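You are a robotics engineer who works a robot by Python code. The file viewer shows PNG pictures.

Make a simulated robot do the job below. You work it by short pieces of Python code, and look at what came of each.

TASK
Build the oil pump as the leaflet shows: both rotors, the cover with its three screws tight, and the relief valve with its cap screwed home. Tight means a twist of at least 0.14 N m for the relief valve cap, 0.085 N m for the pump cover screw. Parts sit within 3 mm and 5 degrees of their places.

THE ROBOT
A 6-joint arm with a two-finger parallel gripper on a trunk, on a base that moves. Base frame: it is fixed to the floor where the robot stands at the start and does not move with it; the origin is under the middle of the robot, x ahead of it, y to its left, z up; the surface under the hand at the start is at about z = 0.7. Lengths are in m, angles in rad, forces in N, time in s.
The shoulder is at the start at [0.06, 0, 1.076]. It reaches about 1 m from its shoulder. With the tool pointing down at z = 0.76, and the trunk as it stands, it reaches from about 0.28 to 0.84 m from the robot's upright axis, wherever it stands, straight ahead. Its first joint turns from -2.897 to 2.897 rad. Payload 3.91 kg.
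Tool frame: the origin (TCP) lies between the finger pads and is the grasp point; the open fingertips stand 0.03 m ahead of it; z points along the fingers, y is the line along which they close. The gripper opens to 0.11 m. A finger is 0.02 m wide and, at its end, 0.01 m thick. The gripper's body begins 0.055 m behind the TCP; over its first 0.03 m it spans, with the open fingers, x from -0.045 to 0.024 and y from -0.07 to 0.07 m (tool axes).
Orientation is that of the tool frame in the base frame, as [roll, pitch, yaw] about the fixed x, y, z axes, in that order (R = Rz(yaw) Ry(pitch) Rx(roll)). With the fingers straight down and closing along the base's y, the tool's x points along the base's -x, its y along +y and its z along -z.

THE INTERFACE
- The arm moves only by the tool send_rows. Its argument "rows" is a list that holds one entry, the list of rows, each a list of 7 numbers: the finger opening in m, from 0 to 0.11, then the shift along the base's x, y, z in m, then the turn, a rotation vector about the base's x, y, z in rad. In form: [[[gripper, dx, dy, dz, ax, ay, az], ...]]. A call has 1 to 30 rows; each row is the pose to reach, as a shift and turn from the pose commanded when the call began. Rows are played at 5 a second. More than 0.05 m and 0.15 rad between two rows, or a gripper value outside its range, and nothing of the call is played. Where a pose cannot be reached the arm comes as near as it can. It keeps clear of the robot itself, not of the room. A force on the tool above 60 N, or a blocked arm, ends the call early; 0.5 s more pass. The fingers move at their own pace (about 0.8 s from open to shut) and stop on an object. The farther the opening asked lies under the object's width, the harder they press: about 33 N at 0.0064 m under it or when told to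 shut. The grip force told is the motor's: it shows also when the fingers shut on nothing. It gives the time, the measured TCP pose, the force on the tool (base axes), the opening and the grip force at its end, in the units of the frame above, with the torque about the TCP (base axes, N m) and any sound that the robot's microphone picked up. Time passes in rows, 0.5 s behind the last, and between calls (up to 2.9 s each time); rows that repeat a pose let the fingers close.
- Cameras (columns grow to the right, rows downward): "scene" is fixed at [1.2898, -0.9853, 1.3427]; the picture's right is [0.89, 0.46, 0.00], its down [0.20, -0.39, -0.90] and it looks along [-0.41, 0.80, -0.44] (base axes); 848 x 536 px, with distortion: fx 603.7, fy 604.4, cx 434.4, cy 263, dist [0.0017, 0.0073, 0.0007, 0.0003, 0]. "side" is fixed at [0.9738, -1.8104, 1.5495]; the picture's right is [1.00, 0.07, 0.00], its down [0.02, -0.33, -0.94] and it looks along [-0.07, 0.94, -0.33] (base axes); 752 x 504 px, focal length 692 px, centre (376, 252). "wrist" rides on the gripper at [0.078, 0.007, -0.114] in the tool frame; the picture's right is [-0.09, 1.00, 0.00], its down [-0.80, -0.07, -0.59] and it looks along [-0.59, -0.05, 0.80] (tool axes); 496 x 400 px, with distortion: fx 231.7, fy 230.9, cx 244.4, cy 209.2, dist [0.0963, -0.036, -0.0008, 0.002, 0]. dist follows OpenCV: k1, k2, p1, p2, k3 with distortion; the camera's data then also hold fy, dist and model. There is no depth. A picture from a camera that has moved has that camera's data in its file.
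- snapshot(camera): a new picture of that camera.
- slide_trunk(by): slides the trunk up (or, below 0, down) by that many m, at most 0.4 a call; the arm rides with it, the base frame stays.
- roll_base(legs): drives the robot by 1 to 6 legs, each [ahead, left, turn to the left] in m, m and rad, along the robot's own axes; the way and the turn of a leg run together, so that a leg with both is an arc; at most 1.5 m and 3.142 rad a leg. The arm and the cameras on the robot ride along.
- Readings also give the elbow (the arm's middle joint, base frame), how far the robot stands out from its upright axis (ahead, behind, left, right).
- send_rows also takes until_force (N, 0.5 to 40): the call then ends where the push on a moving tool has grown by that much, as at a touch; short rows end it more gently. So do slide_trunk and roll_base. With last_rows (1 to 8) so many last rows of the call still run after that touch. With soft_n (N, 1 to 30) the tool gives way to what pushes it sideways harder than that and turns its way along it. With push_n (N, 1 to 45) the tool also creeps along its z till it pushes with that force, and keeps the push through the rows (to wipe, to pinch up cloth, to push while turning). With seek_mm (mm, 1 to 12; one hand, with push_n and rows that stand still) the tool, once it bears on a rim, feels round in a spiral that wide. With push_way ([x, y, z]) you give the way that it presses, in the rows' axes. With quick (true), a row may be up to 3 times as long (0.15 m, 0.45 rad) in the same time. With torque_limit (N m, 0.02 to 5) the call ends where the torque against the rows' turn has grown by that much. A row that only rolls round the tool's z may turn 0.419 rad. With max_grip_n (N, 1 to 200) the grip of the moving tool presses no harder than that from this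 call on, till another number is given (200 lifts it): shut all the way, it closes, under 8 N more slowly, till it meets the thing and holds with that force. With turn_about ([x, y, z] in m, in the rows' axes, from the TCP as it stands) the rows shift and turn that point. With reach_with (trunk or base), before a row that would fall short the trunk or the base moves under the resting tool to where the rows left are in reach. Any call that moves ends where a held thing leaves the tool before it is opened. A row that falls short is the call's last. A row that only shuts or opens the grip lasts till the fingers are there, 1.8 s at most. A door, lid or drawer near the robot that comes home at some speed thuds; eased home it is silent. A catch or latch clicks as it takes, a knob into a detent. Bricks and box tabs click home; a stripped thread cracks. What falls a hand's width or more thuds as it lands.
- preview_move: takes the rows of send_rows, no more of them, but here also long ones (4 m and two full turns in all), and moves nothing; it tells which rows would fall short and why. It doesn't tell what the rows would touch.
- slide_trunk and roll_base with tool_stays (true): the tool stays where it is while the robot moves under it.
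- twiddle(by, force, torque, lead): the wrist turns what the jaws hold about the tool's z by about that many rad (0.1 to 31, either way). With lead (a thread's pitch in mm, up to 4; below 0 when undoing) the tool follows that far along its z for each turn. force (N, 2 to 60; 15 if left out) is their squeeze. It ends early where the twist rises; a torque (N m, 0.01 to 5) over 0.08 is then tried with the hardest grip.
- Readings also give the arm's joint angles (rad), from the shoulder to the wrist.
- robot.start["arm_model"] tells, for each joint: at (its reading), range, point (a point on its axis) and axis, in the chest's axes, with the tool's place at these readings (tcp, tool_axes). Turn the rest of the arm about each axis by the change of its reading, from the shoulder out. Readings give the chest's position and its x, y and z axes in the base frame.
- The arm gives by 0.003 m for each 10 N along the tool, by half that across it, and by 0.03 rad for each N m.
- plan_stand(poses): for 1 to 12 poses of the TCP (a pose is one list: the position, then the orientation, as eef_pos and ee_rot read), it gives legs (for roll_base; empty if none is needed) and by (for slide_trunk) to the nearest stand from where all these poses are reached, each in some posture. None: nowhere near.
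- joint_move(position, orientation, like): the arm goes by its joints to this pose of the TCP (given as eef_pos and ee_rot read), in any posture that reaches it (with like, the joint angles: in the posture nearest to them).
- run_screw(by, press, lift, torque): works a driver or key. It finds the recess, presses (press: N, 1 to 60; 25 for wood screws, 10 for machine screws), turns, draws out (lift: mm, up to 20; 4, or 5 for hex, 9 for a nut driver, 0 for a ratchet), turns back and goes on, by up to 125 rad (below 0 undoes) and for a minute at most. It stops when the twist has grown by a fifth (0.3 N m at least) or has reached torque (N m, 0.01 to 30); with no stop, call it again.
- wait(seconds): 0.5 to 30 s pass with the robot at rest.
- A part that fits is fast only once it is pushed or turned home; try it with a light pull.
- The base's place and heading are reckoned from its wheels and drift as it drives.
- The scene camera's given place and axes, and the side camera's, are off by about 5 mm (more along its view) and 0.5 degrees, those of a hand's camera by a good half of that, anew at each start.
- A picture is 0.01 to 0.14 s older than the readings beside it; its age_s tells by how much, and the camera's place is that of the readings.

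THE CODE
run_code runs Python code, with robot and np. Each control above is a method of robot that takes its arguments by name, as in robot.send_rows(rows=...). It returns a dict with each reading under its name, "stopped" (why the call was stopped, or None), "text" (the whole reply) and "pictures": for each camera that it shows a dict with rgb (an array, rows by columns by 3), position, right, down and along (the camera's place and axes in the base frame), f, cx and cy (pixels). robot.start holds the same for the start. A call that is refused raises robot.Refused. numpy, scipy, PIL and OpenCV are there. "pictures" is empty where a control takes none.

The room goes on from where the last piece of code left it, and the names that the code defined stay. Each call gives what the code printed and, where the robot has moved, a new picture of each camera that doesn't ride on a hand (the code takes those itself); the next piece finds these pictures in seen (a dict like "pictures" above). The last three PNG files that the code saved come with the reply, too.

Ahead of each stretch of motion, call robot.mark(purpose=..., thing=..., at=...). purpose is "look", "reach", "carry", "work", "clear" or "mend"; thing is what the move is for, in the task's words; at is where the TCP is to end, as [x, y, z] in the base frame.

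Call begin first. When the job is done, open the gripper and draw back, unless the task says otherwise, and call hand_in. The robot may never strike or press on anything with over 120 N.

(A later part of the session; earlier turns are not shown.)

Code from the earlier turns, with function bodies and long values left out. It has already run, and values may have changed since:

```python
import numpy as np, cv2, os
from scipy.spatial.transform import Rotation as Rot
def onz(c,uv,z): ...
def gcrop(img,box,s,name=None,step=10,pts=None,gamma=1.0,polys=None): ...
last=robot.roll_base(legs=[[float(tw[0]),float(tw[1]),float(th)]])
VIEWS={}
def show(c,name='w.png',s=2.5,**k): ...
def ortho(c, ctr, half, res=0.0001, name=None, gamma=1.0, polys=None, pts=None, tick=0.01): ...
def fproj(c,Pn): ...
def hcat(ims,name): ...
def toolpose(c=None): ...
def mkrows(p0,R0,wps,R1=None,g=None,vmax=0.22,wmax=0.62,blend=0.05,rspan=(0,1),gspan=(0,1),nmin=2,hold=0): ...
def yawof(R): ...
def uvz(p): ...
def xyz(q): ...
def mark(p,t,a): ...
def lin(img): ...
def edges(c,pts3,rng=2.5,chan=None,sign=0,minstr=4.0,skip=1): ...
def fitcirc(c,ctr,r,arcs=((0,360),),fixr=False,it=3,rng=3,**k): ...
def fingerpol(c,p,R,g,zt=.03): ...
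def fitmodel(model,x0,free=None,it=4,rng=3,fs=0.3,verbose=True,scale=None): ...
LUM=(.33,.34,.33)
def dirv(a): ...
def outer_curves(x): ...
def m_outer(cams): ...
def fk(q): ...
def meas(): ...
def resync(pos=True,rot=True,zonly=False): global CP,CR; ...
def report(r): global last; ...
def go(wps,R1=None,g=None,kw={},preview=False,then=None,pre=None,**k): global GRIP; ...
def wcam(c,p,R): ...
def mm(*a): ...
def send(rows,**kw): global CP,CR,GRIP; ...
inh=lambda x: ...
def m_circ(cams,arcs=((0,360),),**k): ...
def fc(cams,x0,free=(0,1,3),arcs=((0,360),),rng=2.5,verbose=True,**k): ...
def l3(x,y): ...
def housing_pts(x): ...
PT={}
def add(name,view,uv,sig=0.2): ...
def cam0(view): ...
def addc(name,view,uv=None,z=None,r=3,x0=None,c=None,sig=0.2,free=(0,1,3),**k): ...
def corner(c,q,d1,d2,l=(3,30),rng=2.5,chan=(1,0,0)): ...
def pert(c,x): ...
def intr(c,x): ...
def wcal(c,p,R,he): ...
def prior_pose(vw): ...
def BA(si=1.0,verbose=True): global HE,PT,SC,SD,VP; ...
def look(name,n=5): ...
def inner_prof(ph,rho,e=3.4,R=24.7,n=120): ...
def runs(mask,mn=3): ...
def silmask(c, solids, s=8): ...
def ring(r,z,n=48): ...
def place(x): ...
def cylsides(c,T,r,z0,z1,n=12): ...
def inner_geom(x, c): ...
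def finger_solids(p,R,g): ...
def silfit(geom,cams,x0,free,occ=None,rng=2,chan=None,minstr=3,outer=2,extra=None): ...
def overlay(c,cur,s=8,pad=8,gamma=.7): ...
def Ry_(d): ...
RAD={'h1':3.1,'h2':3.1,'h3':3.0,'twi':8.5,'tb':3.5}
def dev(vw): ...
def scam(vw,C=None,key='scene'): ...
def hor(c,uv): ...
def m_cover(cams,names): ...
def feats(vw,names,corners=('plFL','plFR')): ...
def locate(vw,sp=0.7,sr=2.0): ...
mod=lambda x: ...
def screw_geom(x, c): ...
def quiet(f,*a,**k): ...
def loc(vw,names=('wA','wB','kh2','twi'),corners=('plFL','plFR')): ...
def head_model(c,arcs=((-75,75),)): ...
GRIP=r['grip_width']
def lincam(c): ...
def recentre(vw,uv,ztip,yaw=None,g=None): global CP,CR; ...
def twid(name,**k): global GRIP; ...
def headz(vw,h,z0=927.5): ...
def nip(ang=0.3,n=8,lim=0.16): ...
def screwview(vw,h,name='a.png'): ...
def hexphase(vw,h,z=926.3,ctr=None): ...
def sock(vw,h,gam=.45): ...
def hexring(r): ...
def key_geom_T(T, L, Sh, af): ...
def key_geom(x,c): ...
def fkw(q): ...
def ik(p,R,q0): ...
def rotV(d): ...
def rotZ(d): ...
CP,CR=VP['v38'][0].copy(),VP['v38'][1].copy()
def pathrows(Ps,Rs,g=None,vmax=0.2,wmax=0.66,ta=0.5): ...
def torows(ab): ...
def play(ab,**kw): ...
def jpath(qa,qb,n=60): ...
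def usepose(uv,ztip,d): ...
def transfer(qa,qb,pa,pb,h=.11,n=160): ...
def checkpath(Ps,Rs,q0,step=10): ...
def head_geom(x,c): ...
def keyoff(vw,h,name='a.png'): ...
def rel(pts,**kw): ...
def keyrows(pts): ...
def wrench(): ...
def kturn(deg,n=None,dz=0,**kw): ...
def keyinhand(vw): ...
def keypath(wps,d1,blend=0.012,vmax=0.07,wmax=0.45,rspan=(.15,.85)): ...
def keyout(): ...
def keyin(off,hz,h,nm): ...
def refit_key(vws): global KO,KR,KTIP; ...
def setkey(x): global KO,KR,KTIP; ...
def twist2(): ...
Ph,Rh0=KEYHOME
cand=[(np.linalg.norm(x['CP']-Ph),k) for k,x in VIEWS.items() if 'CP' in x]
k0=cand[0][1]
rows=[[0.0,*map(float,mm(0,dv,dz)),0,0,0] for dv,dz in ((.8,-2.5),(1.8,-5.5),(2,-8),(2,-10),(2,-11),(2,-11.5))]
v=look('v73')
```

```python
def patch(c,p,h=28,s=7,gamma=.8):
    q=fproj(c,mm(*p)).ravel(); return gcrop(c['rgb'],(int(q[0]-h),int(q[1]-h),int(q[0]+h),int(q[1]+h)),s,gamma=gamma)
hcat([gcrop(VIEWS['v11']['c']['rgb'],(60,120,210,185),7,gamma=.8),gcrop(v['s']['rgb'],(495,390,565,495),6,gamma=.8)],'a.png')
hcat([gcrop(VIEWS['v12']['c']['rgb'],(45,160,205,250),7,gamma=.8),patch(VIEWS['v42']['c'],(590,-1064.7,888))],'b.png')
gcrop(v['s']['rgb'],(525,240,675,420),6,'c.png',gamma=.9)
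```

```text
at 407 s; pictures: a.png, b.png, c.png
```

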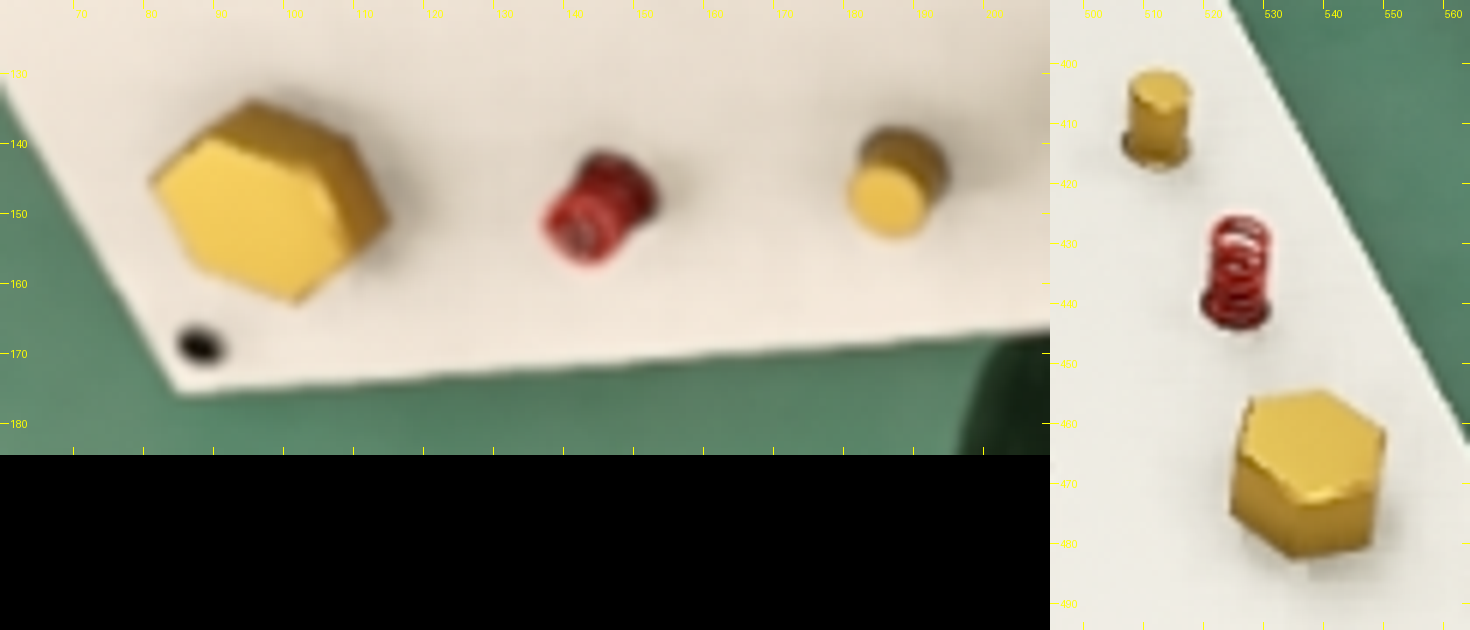

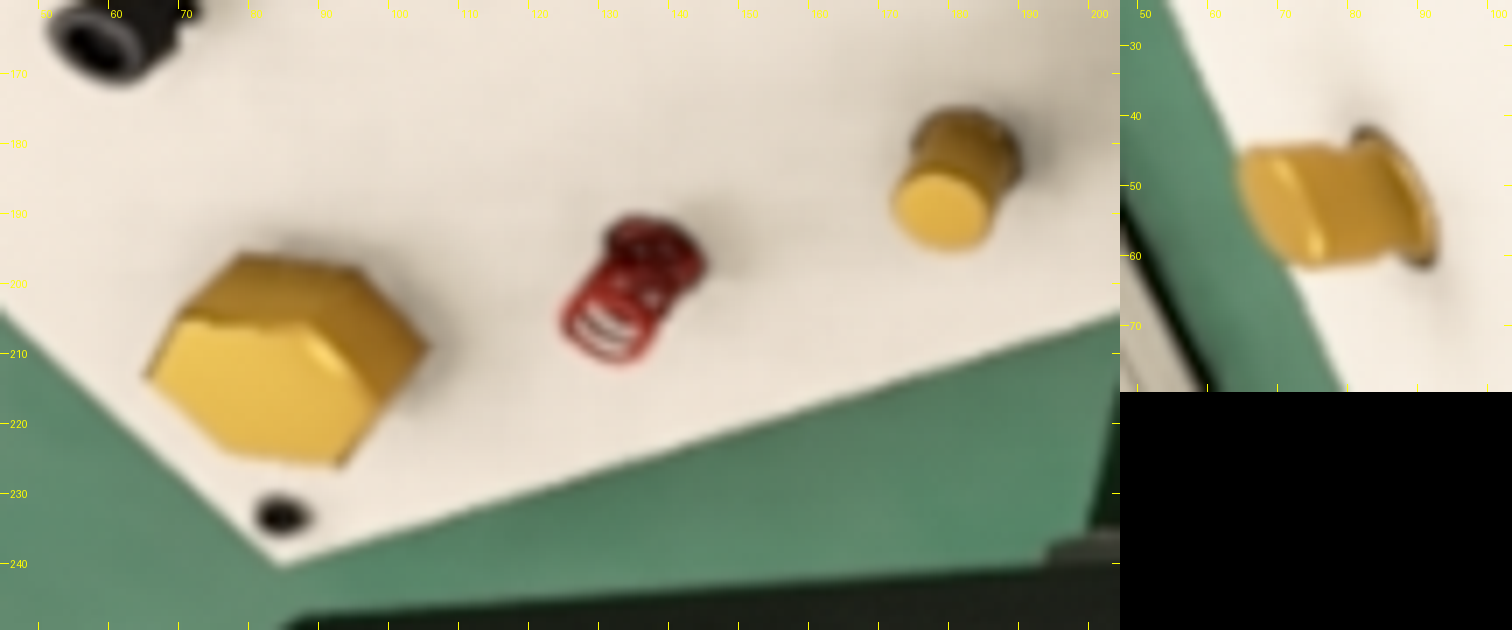

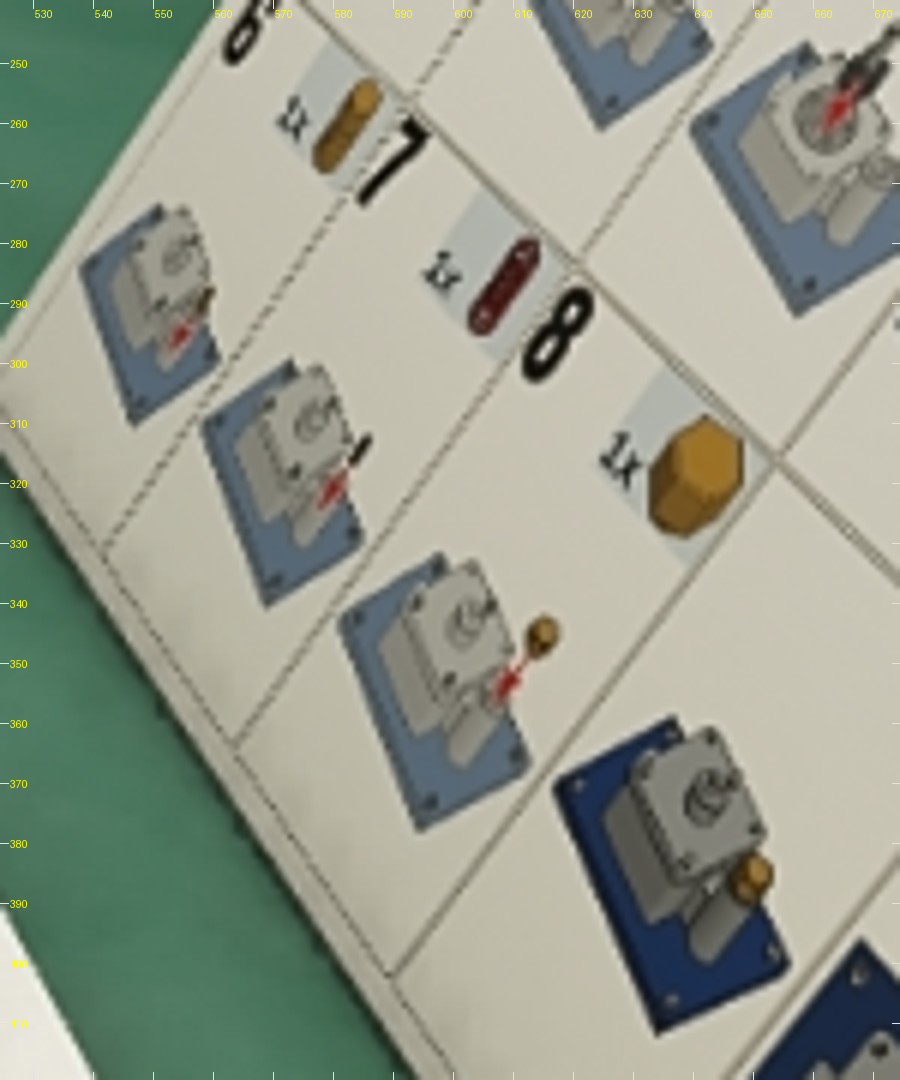

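```python
S73=scam('v73')
cp=[VIEWS[k]['c'] for k in('v11','v12','v42','v40')]+[S73]
def pl_geom(x,c):
    T=place(np.r_[x[:3],0,x[4],x[5]]); sol=[(T(ring(x[3],0)),T(ring(x[3],-13)))]
    return sol,[sol[0][0]]+cylsides(c,T,x[3],-.5,-6)
YB=(0,0,1)
xp,cur=silfit(pl_geom,cp,[590.4,-1064.7,893,5.3,0,0],free=[0,1,2,3],chan=(1,0,-1),rng=2)
hcat([overlay(c,cur,9) for c in cp],'a.png')
cs=[VIEWS[k]['c'] for k in('v11','v12')]+[S73]
def sp_geom(x,c):
    T=place(np.r_[x[:3],0,x[4],x[5]]); sol=[(T(ring(x[3],0)),T(ring(x[3],-17)))]
    return sol,[sol[0][0]]+cylsides(c,T,x[3],-.5,-10)
xs,cur=silfit(sp_geom,cs,[590.5,-1109.7,896.5,5,0,0],free=[0,1,2,3],chan=(0,1,0),rng=2)
hcat([overlay(c,cur,12) for c in cs],'b.png')
def hexpts(af,z,n=8):
    r=af/np.sqrt(3); t=np.radians(30+60*np.arange(7)); P=np.c_[r*np.cos(t),r*np.sin(t),z+0*t]
    return P
def cap_geom_T(T,af,h):
    A=hexpts(af,0);Bq=hexpts(af,-h); sol=[(T(A[:6]),T(Bq[:6]))]
    seg=lambda a,b:T(a+(b-a)*np.linspace(.12,.88,10)[:,None])
    return sol,[seg(A[i],A[i+1]) for i in range(6)]+[seg(Bq[i],Bq[i+1]) for i in range(6)]+[seg(A[i],Bq[i]) for i in range(6)]
def cap_geom(x,c): return cap_geom_T(place(np.r_[x[:4],0,0]),x[4],x[5])
pts=[onz(VIEWS['v12']['c'],q,.895) for q in ((70.5,204),(65,213.5),(76.5,224),(93,226.5))]
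print([(uvz(np.ravel(p))*1e3).round(1) for p in pts])
```

```text
fit [  590.14 -1064.54   892.94     5.49     0.       0.  ] n 263 med 0.121 sd [0.05 0.03 0.06 0.03]
fit [  590.55 -1109.56   895.8      5.06     0.       0.  ] n 158 med 0.135 sd [0.05 0.07 0.13 0.03]
[array([  572.4, -1154.4,   895. ]), array([  579., -1166.,   895.]), array([  591.6, -1165.7,   895. ]), array([  598.7, -1154.6,   895. ])]
at 407 s; pictures: a.png, b.png
```

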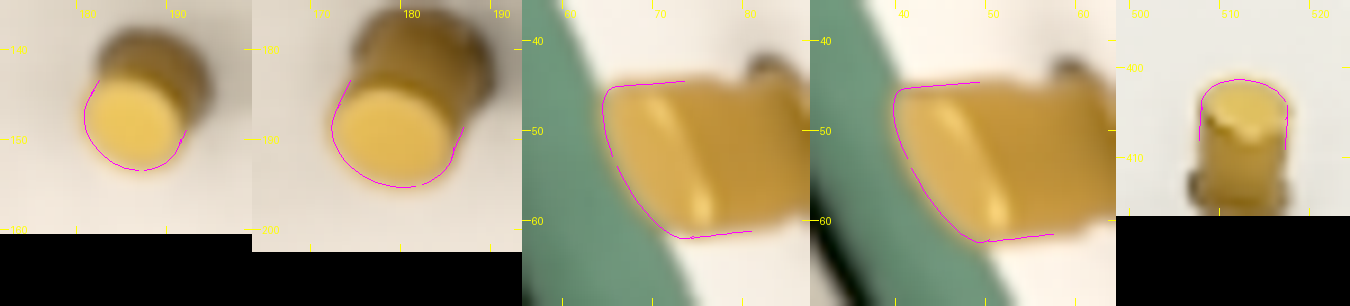

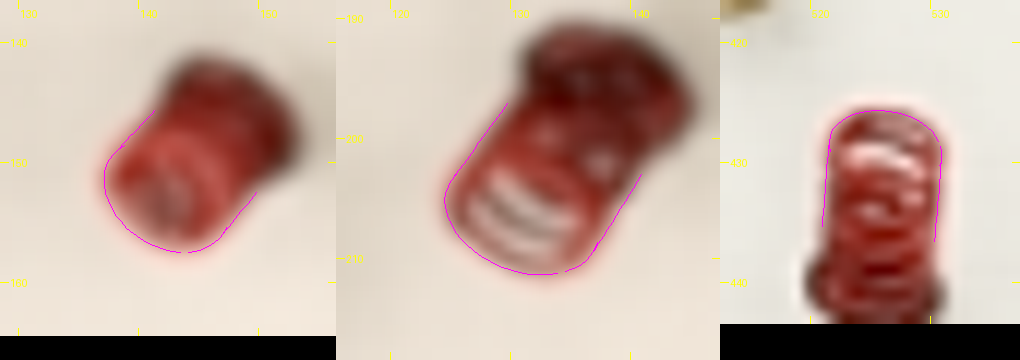

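```python
xc,cur=silfit(cap_geom,cs,[585.5,-1154.5,895,30,23.5,15],free=[0,1,2,3,4,5],chan=(1,0,-1),rng=2)
hcat([overlay(c,cur,9) for c in cs],'a.png')
L_=[]
for k,x in VIEWS.items():
    c=x.get('c',x.get('w'))
    if c is None: continue
    q=fproj(c,mm(PT['twi'])); d=uvz(c['position']-mm(PT['twi']))*1e3
    if 15<q[0]<480 and 15<q[1]<230 and (mm(PT['twi'])-c['position'])@c['along']>0.5*np.linalg.norm(d)/1e3: print(k,'c' in x,q.round(0),d.round(0),round(np.degrees(np.arctan2(np.hypot(*d[:2]),d[2]))))
```

```text
fit [  586.56 -1157.21   892.56    30.02    22.93    12.85] n 255 med 0.145 sd [0.04 0.06 0.1  0.4  0.07 0.14]
v7 True [ 87. 152.] [-74. 149. 205.] 39
v8 True [145. 188.] [-80.  77. 142.] 38
v9 True [137. 196.] [-78.  77. 130.] 40
v10 True [137. 197.] [-79.  77. 128.] 41
v13 True [165. 159.] [-78.  73. 184.] 30
v14 True [144. 191.] [-77.  73. 133.] 39
v19 True [163. 164.] [-79.  75. 180.] 31
v20 True [147. 191.] [-79.  74. 137.] 38
v22 True [122. 222.] [-118.  114.  155.] 47
v25 True [105. 227.] [-114.  109.  140.] 48
v29 True [128. 127.] [-41.  77. 152.] 30
v30 True [120. 134.] [-41.  77. 139.] 32
v31 True [166.  50.] [-28.  26. 135.] 16
v33 True [203. 172.] [ 34.  88. 169.] 29
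v35 True [207. 215.] [-115.   41.  152.] 39
v36 True [208. 220.] [-116.   40.  145.] 40
v36b True [206. 226.] [-117.   40.  139.] 42
v37 True [317. 141.] [ 39.  52. 140.] 25
v38 True [324. 163.] [ 30.  78. 137.] 31
at 407 s; pictures: a.png
```

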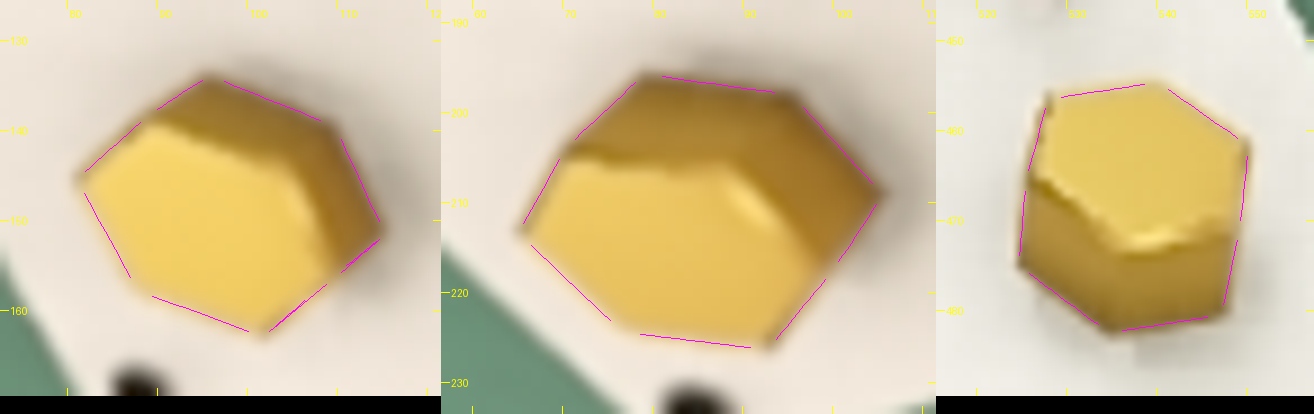

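```python
hcat([ortho(VIEWS[k]['c'],mm(PT['twi']),.02,.0001,gamma=.55,tick=.005) for k in('v31','v37','v29')],'a.png')
hcat([gcrop(v['s']['rgb'],(405,270,455,330),11,gamma=.7),gcrop(v['d']['rgb'],(392,275,428,318),15,gamma=.7)],'b.png')
```

```text
at 407 s; pictures: a.png, b.png
```

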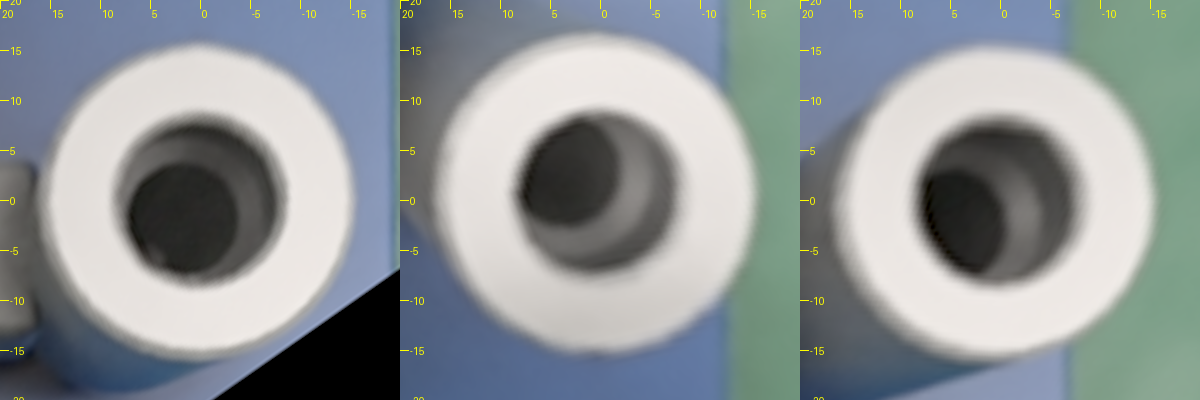

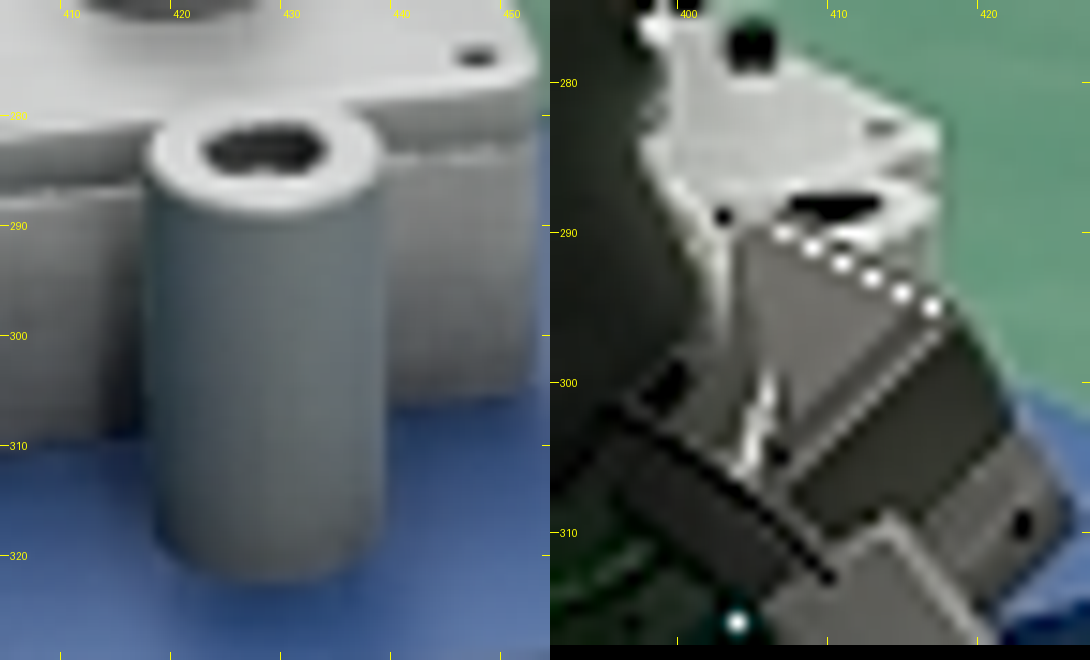

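```python
ct=[VIEWS[k]['c'] for k in('v31','v29','v30','v13','v19')]
def bore_model(x):
    out=[]
    for c in ct:
        d=uvz(mm(x[:3])-c['position']); a0=np.arctan2(d[1],d[0]); t=a0+np.radians(np.linspace(-75,75,30) if c is not ct[0] else np.linspace(-125,125,50))
        out.append((c,np.array([mm(x[0]+x[3]*np.cos(a),x[1]+x[3]*np.sin(a),x[2]) for a in t]),dict(chan=LUM,minstr=1)))
    return out
xb=fitmodel(bore_model,[*PT['twi'][:2],920,6.1],free=[2,3],rng=2)
hcat([overlay(c,bore_model(xb),9,gamma=.5) for c in ct[:4]],'a.png')
PG=mm(xp[0],xp[1],912.3)
wps=[CP-CR[:,2]*.028,mm(450,-1010,968),mm(xp[0],xp[1],968),PG]
g_=GRIP; GRIP=0.0125
rows=mkrows(CP,CR,wps,Ry_(180),g=0.028,vmax=.13,wmax=.62,blend=.03,rspan=(.08,.86),gspan=(.15,.7)); GRIP=g_
print(len(rows)); q=np.array(last['joint angles'])
for r_ in rows:
    p=CP+r_[1:4];R=Rot.from_rotvec(r_[4:]).as_matrix()@CR; q,e=ik(p,R,q); print(q.round(2),(uvz(p+R@[0,0,.03])*1e3).round(0),round(r_[0],4))
print(robot.preview_move(rows=[rows])['text'])
```

```text
fit [ 538.4  -821.94  919.4     6.09] n 166 med 0.101 sd [0.09 0.03]
20
[1.12 0.74 0.   1.79 0.92 0.62 2.79] [ 431. -989.  872.] 0.0125
[1.13 0.72 0.   1.79 0.9  0.64 2.81] [ 426. -989.  879.] 0.0125
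[1.13 0.68 0.   1.79 0.86 0.66 2.84] [ 424. -991.  892.] 0.0125
[1.09 0.66 0.   1.76 0.76 0.7  2.87] [ 430. -994.  906.] 0.0125
[1.06 0.64 0.   1.73 0.66 0.74 2.88] [ 440. -998.  917.] 0.0141
[1.02 0.63 0.   1.69 0.58 0.79 2.88] [  451. -1002.   928.] 0.0157
[0.98 0.64 0.   1.64 0.51 0.82 2.86] [  463. -1007.   935.] 0.0174
[0.94 0.65 0.   1.6  0.44 0.86 2.84] [  477. -1013.   939.] 0.019
[0.9  0.68 0.   1.55 0.38 0.88 2.81] [  491. -1019.   939.] 0.0207
[0.87 0.7  0.   1.5  0.33 0.91 2.77] [  506. -1025.   939.] 0.0224
[0.83 0.73 0.   1.46 0.27 0.94 2.73] [  520. -1032.   939.] 0.024
[0.8  0.75 0.   1.41 0.21 0.97 2.68] [  535. -1038.   938.] 0.0257
[0.77 0.78 0.   1.36 0.16 0.99 2.63] [  549. -1045.   938.] 0.0273
[0.74 0.81 0.   1.31 0.11 1.02 2.57] [  564. -1052.   938.] 0.028
[0.72 0.84 0.   1.27 0.06 1.03 2.51] [  578. -1058.   935.] 0.028
[0.69 0.87 0.   1.24 0.   1.02 2.45] [  588. -1063.   924.] 0.028
[ 0.69  0.9   0.    1.24 -0.    0.99  2.44] [  590. -1065.   907.] 0.028
[ 0.69  0.92  0.    1.25 -0.    0.97  2.44] [  590. -1065.   893.] 0.028
[ 0.69  0.94  0.    1.25 -0.    0.95  2.44] [  590. -1065.   885.] 0.028
[ 0.69  0.94  0.    1.25 -0.    0.95  2.44] [  590. -1065.   882.] 0.028
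every row is in reach
at 407 s; pictures: scene, side, a.png
```

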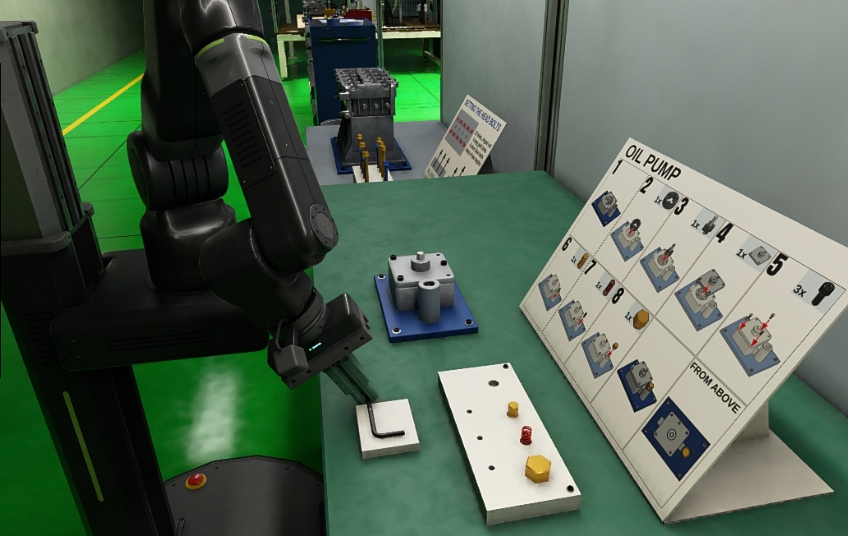

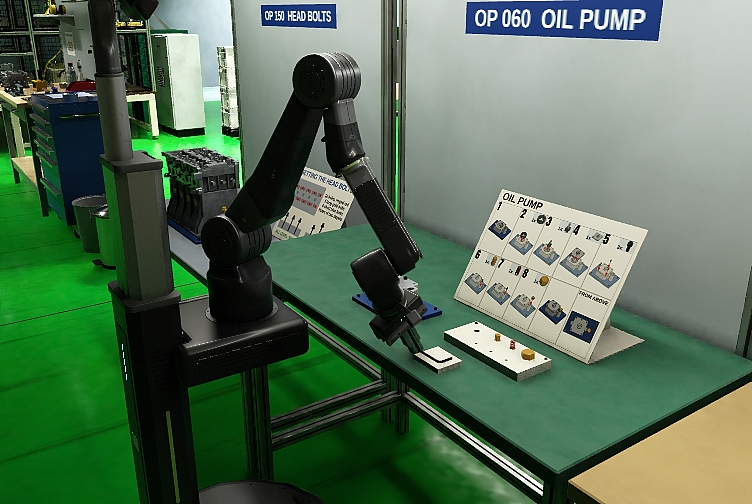

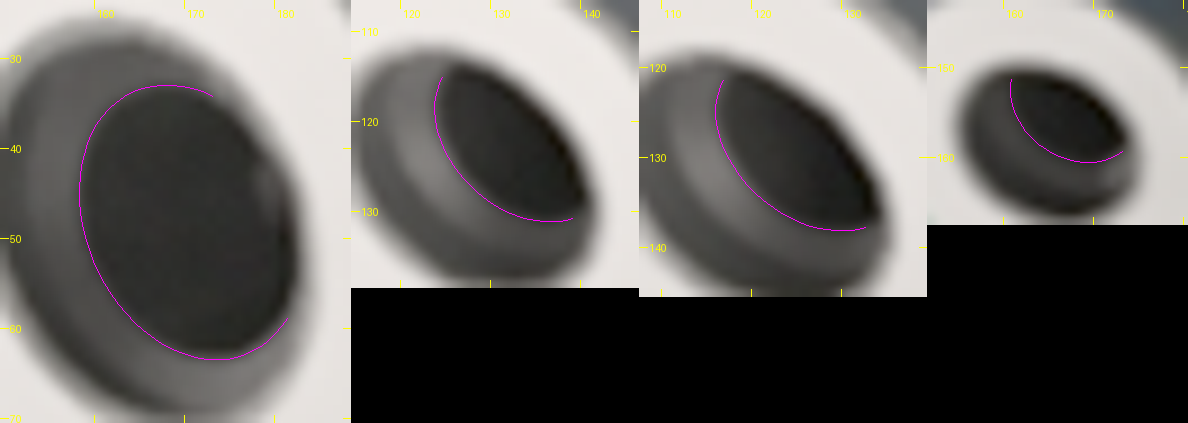

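```python
mark('clear','hex key',CP)
r=send([[0.0125,0,0,0,0,0,0]])
mark('reach','relief valve plunger',PG)
r=send(rows)
v=look('v74'); show(v['w'],'a.png',gamma=.8); gcrop(v['s']['rgb'],(340,340,600,500),4,'b.png',gamma=.8,step=20)
```

```text
t 407.6 uvz [ 416.5 -990.9  894.1] meas-cmd [-0.5 -1.2 -0.9] yaw 91.88 tilt [28.59  1.96] F [-0.7 -1.   0.3] T [-0.05   0.002  0.01 ] g 0.0131 0.0 q [1.115, 0.742, 0.0, 1.789, 0.932, 0.616, 2.782] | stop: None ['mean force: [-0.23, 0.02, 0.75]', "joints allow a turn about the tool's z of: [0.175, -5.76]"]
t 412.4 uvz [  591.7 -1065.3   910.6] meas-cmd [ 1.6 -0.8 -1.7] yaw -180.01 tilt [-0.15  0.06] F [-0.3 -0.3 -0.3] T [ 0.058 -0.008  0.04 ] g 0.0268 0.1 q [0.688, 0.942, 0.0, 1.257, -0.002, 0.941, 2.445] | stop: None ["joints allow a turn about the tool's z of: [0.524, -5.411]"]
at 412 s; pictures: scene, side, a.png, b.png
```

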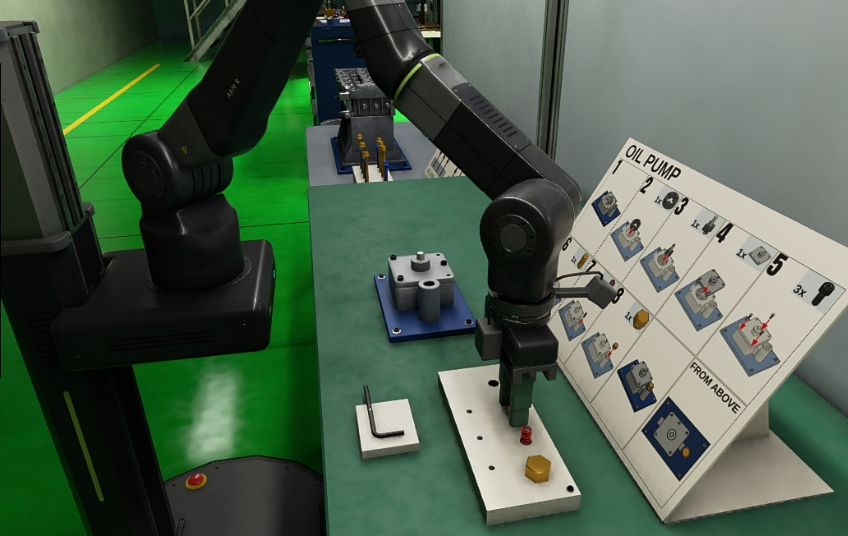

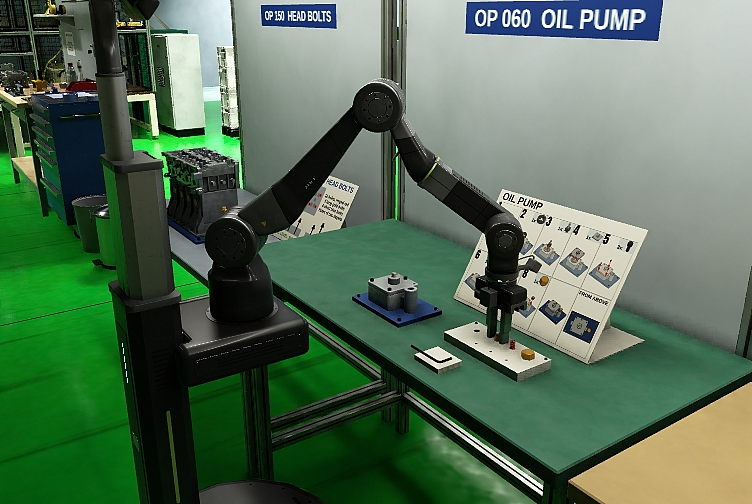

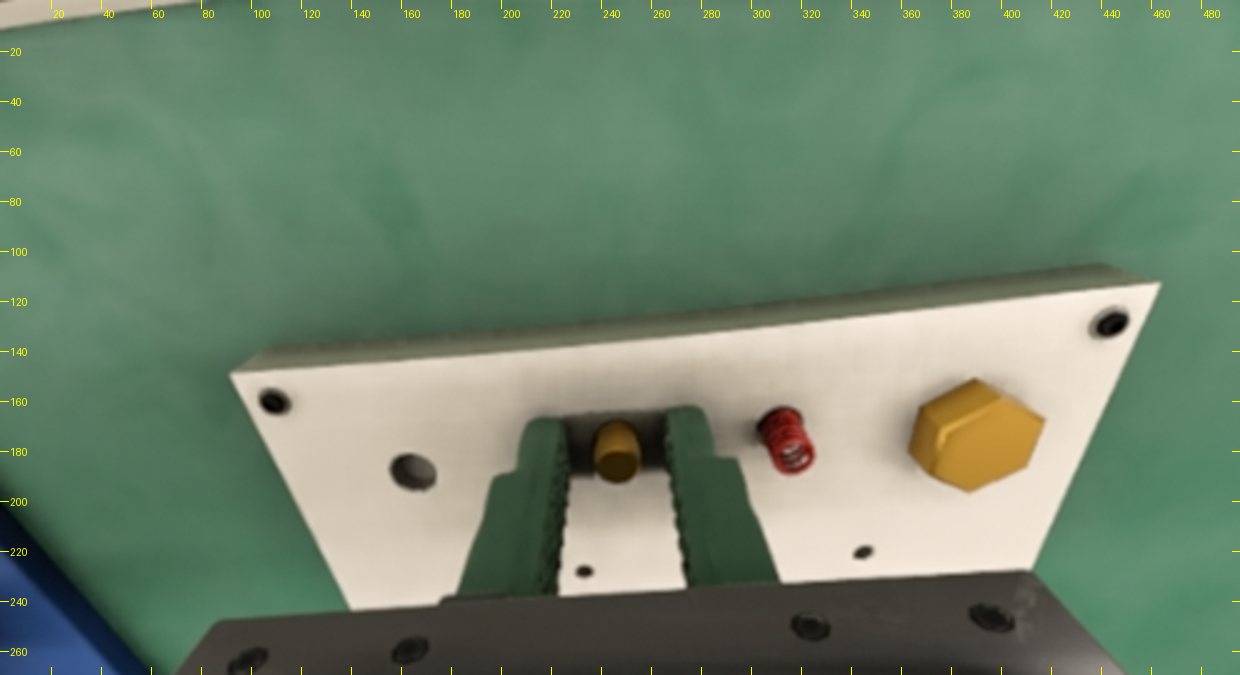

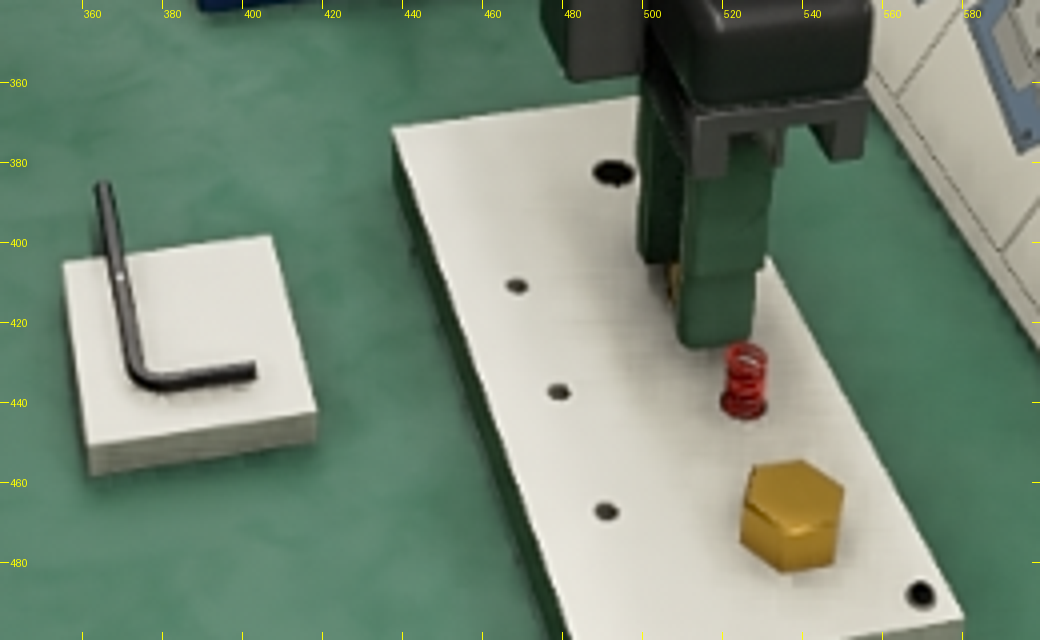

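```python
print(RAD)
c=loc('v74',names=('tb',) if 'tb' in RAD else (),corners=('trBL','trBR'))
C74=c
xp2,cur=silfit(pl_geom,[c],xp,free=[1,3],chan=(1,0,-1),rng=2)
cs2=cs+[c]
xs,cur2=silfit(sp_geom,cs2,xs,free=[0,1,2,3,4,5],chan=(0,1,0),rng=2)
xc,cur3=silfit(cap_geom,cs2,xc,free=[0,1,2,3,4,5],chan=(1,0,-1),rng=2)
hcat([overlay(c,cur,10),overlay(c,cur2,10),overlay(c,cur3,8)],'a.png')
```

```text
{'h1': 3.1, 'h2': 3.1, 'h3': 3.0, 'twi': 8.5, 'tb': 3.5, 'wA': 6.3, 'wB': 6.3, 'kh1': 3.45, 'kh2': 3.45, 'kh3': 3.3, 'kd1': 2.9, 'kd2': 2.9}
cost 8.4 v74 true-cmd [ 0.04 -0.19 -1.17] [0.1  0.11 0.11]
TCP [  590.19 -1064.72   911.13] tips [  590.13 -1064.67   881.13] tilt [-0.11  0.1 ]
fit [  590.14 -1064.89   892.94     6.29     0.       0.  ] n 35 med 0.058 sd [0.04 0.04]
fit [  590.59 -1109.66   895.96     5.1      0.01     0.81] n 211 med 0.145 sd [0.05 0.06 0.11 0.03 0.65 0.71]
fit [  586.52 -1157.24   892.65    29.95    22.97    12.77] n 334 med 0.165 sd [0.03 0.04 0.08 0.35 0.06 0.13]
at 412 s; pictures: a.png
```

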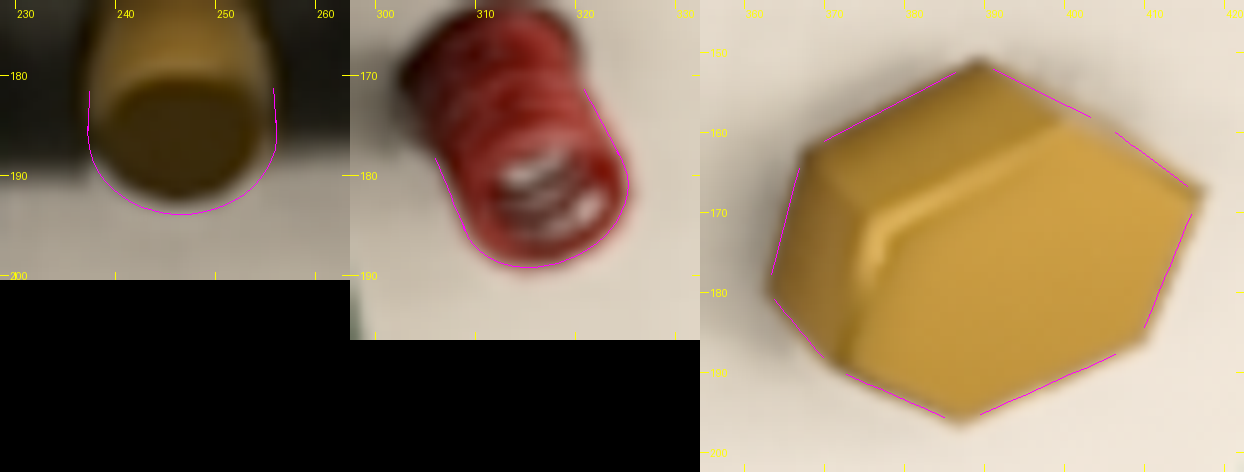

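```python
r=send([[0.0,0,0,0,0,0,0]])
TW=PT['twi'].copy()
if 0.007<r['grip_width']<0.0135:
    mark('carry','relief valve plunger',mm(TW[0],TW[1],961))
    r=go([CP+mm(0,0,62),mm(565,-940,1003),mm(TW[0],TW[1],1001),mm(TW[0],TW[1],985)],vmax=.16,blend=.03)
    v=look('v75'); show(v['w'],'a.png',gamma=.8)
    hcat([gcrop(v['s']['rgb'],(400,240,460,300),11,gamma=.7),gcrop(v['d']['rgb'],(388,255,432,299),15,gamma=.7)],'b.png')
```

```text
t 413.2 uvz [  591.9 -1065.2   910.6] meas-cmd [ 1.7 -0.7 -1.7] yaw -180.01 tilt [-0.18  0.09] F [-0.3  0.4  0. ] T [ 0.03  -0.011 -0.02 ] g 0.0105 33.3 q [0.688, 0.942, 0.0, 1.257, -0.002, 0.942, 2.445] | stop: None ['mean force: [-0.12, -0.26, 0.06]', "joints allow a turn about the tool's z of: [0.524, -5.411]"]
t 416.2 uvz [ 537.8 -824.   985.3] meas-cmd [-0.6 -2.1  0.3] yaw -180.04 tilt [-0.14  0.06] F [ 0.3 -0.1 -0.6] T [-0.022  0.005 -0.04 ] g 0.0105 33.1 q [0.305, 0.504, 0.0, 1.831, -0.002, 0.806, 2.827] | stop: None ["joints allow a turn about the tool's z of: [0.175, -5.76]"]
at 416 s; pictures: scene, side, a.png, b.png
```

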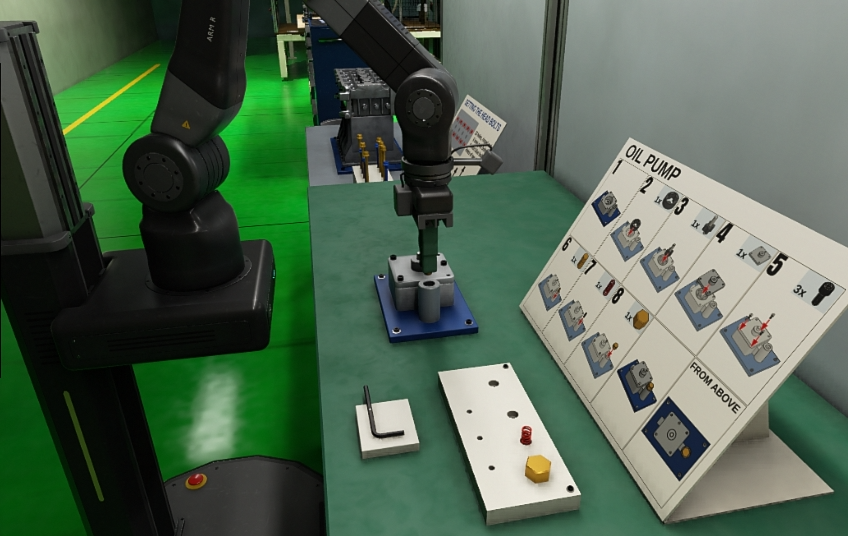

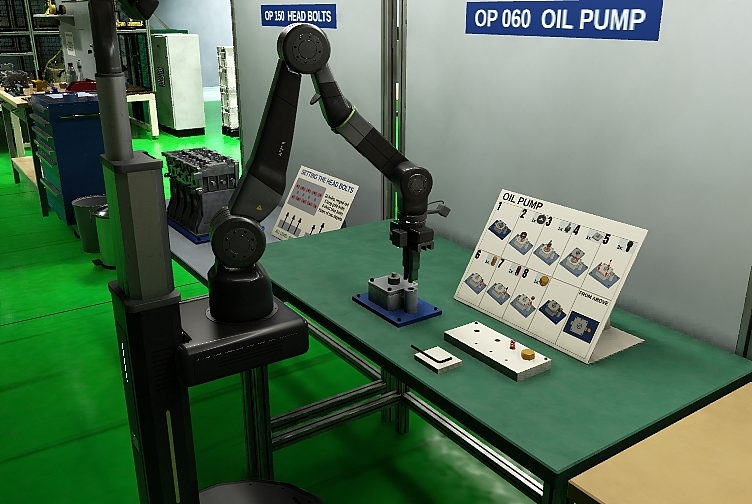

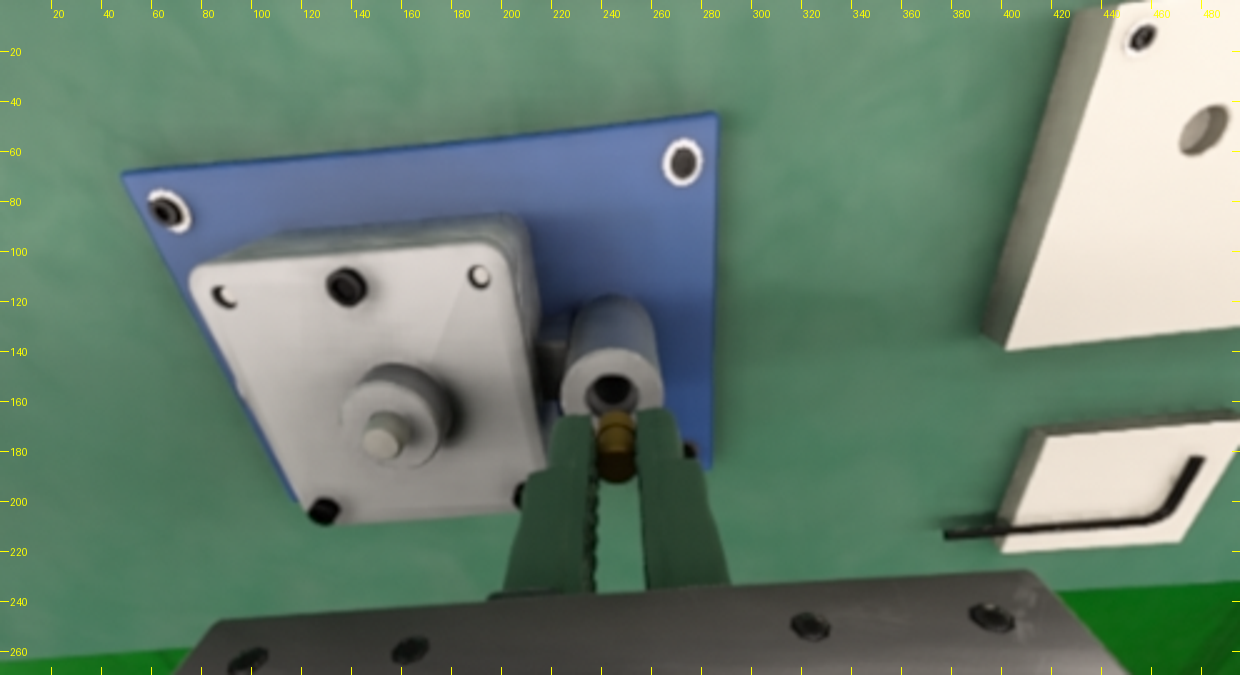

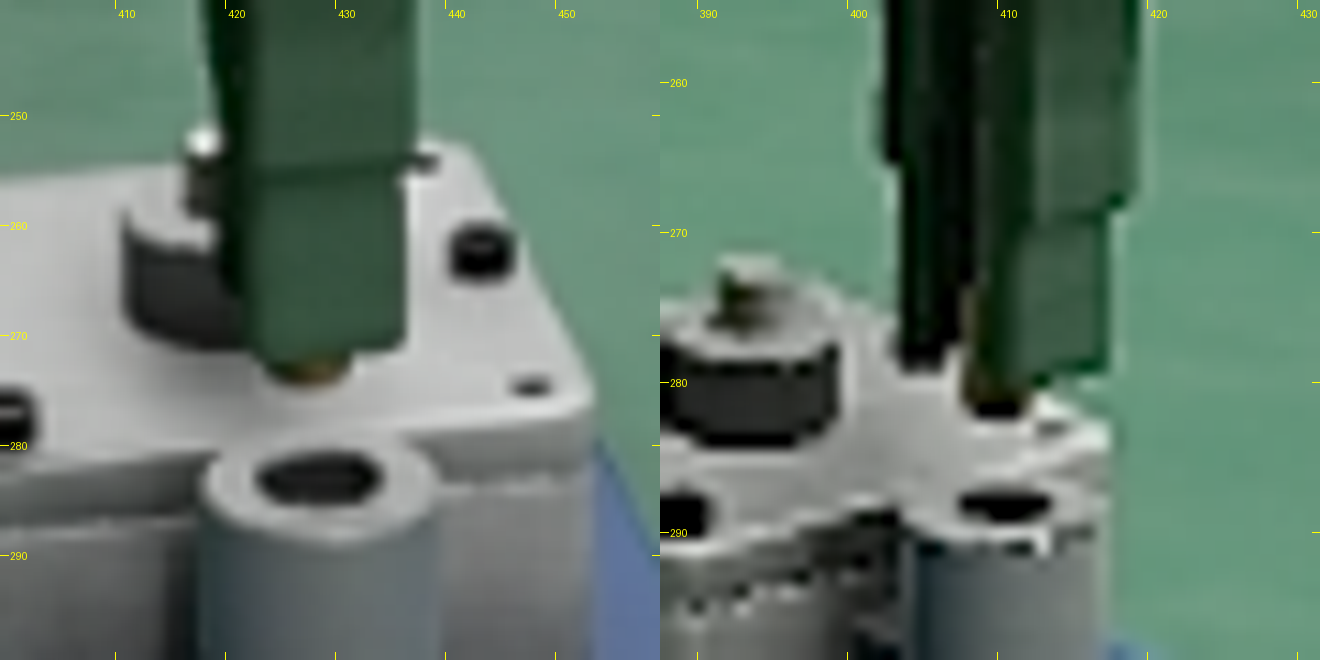

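```python
c=loc('v75',names=('kd1','kd2','tb'),corners=('trBL','trFL'))
p,R=VP['v75']; s_=scam('v75'); d_=scam('v75',SD,'side')
xt=fc(c,[*TW,15.2],free=(0,1,3),arcs=((-100,100),),chan=LUM); xi=fc(c,[*TW,8.4],free=(0,1,3),arcs=((-110,110),),chan=LUM)
t=uvz(p+R@[0,0,.0182])*1e3
def plg(x,c):
    T=place(np.r_[x[:3],0,0,0]); sol=[(T(ring(x[3],0)),T(ring(x[3],-x[4])))]
    return sol,[sol[0][0],sol[0][1]]+cylsides(c,T,x[3],-.5,-x[4]+.5)
x0=np.r_[t,5.8,20.5]
ims=[]
for cc,s in((c,12),(s_,16),(d_,20)):
    cur=[(cc,q,0) for q in plg(x0,cc)[1]]+[(cc,place(np.r_[TW,0,0,0])(ring(rr,0)),0) for rr in(8.4,15.2)]
    ims.append(overlay(cc,cur,s,pad=3,gamma=.5))
hcat(ims,'a.png')
gcrop(c['rgb'],(222,140,272,198),16,'b.png',gamma=.5)
```

```text
cost 36.0 v75 true-cmd [-1.15 -1.27  0.29] [ 0.11  0.13 -0.06]
TCP [ 537.25 -823.2   985.29] tips [ 537.18 -823.14  955.29] tilt [-0.13  0.11]
fit [ 539.2  -821.97  929.45   16.2 ] n 39 med 0.081 sd [0.11 0.06 0.08]
fit [ 539.11 -821.93  929.45    8.46] n 44 med 0.133 sd [0.15 0.09 0.12]
at 416 s; pictures: a.png, b.png
```

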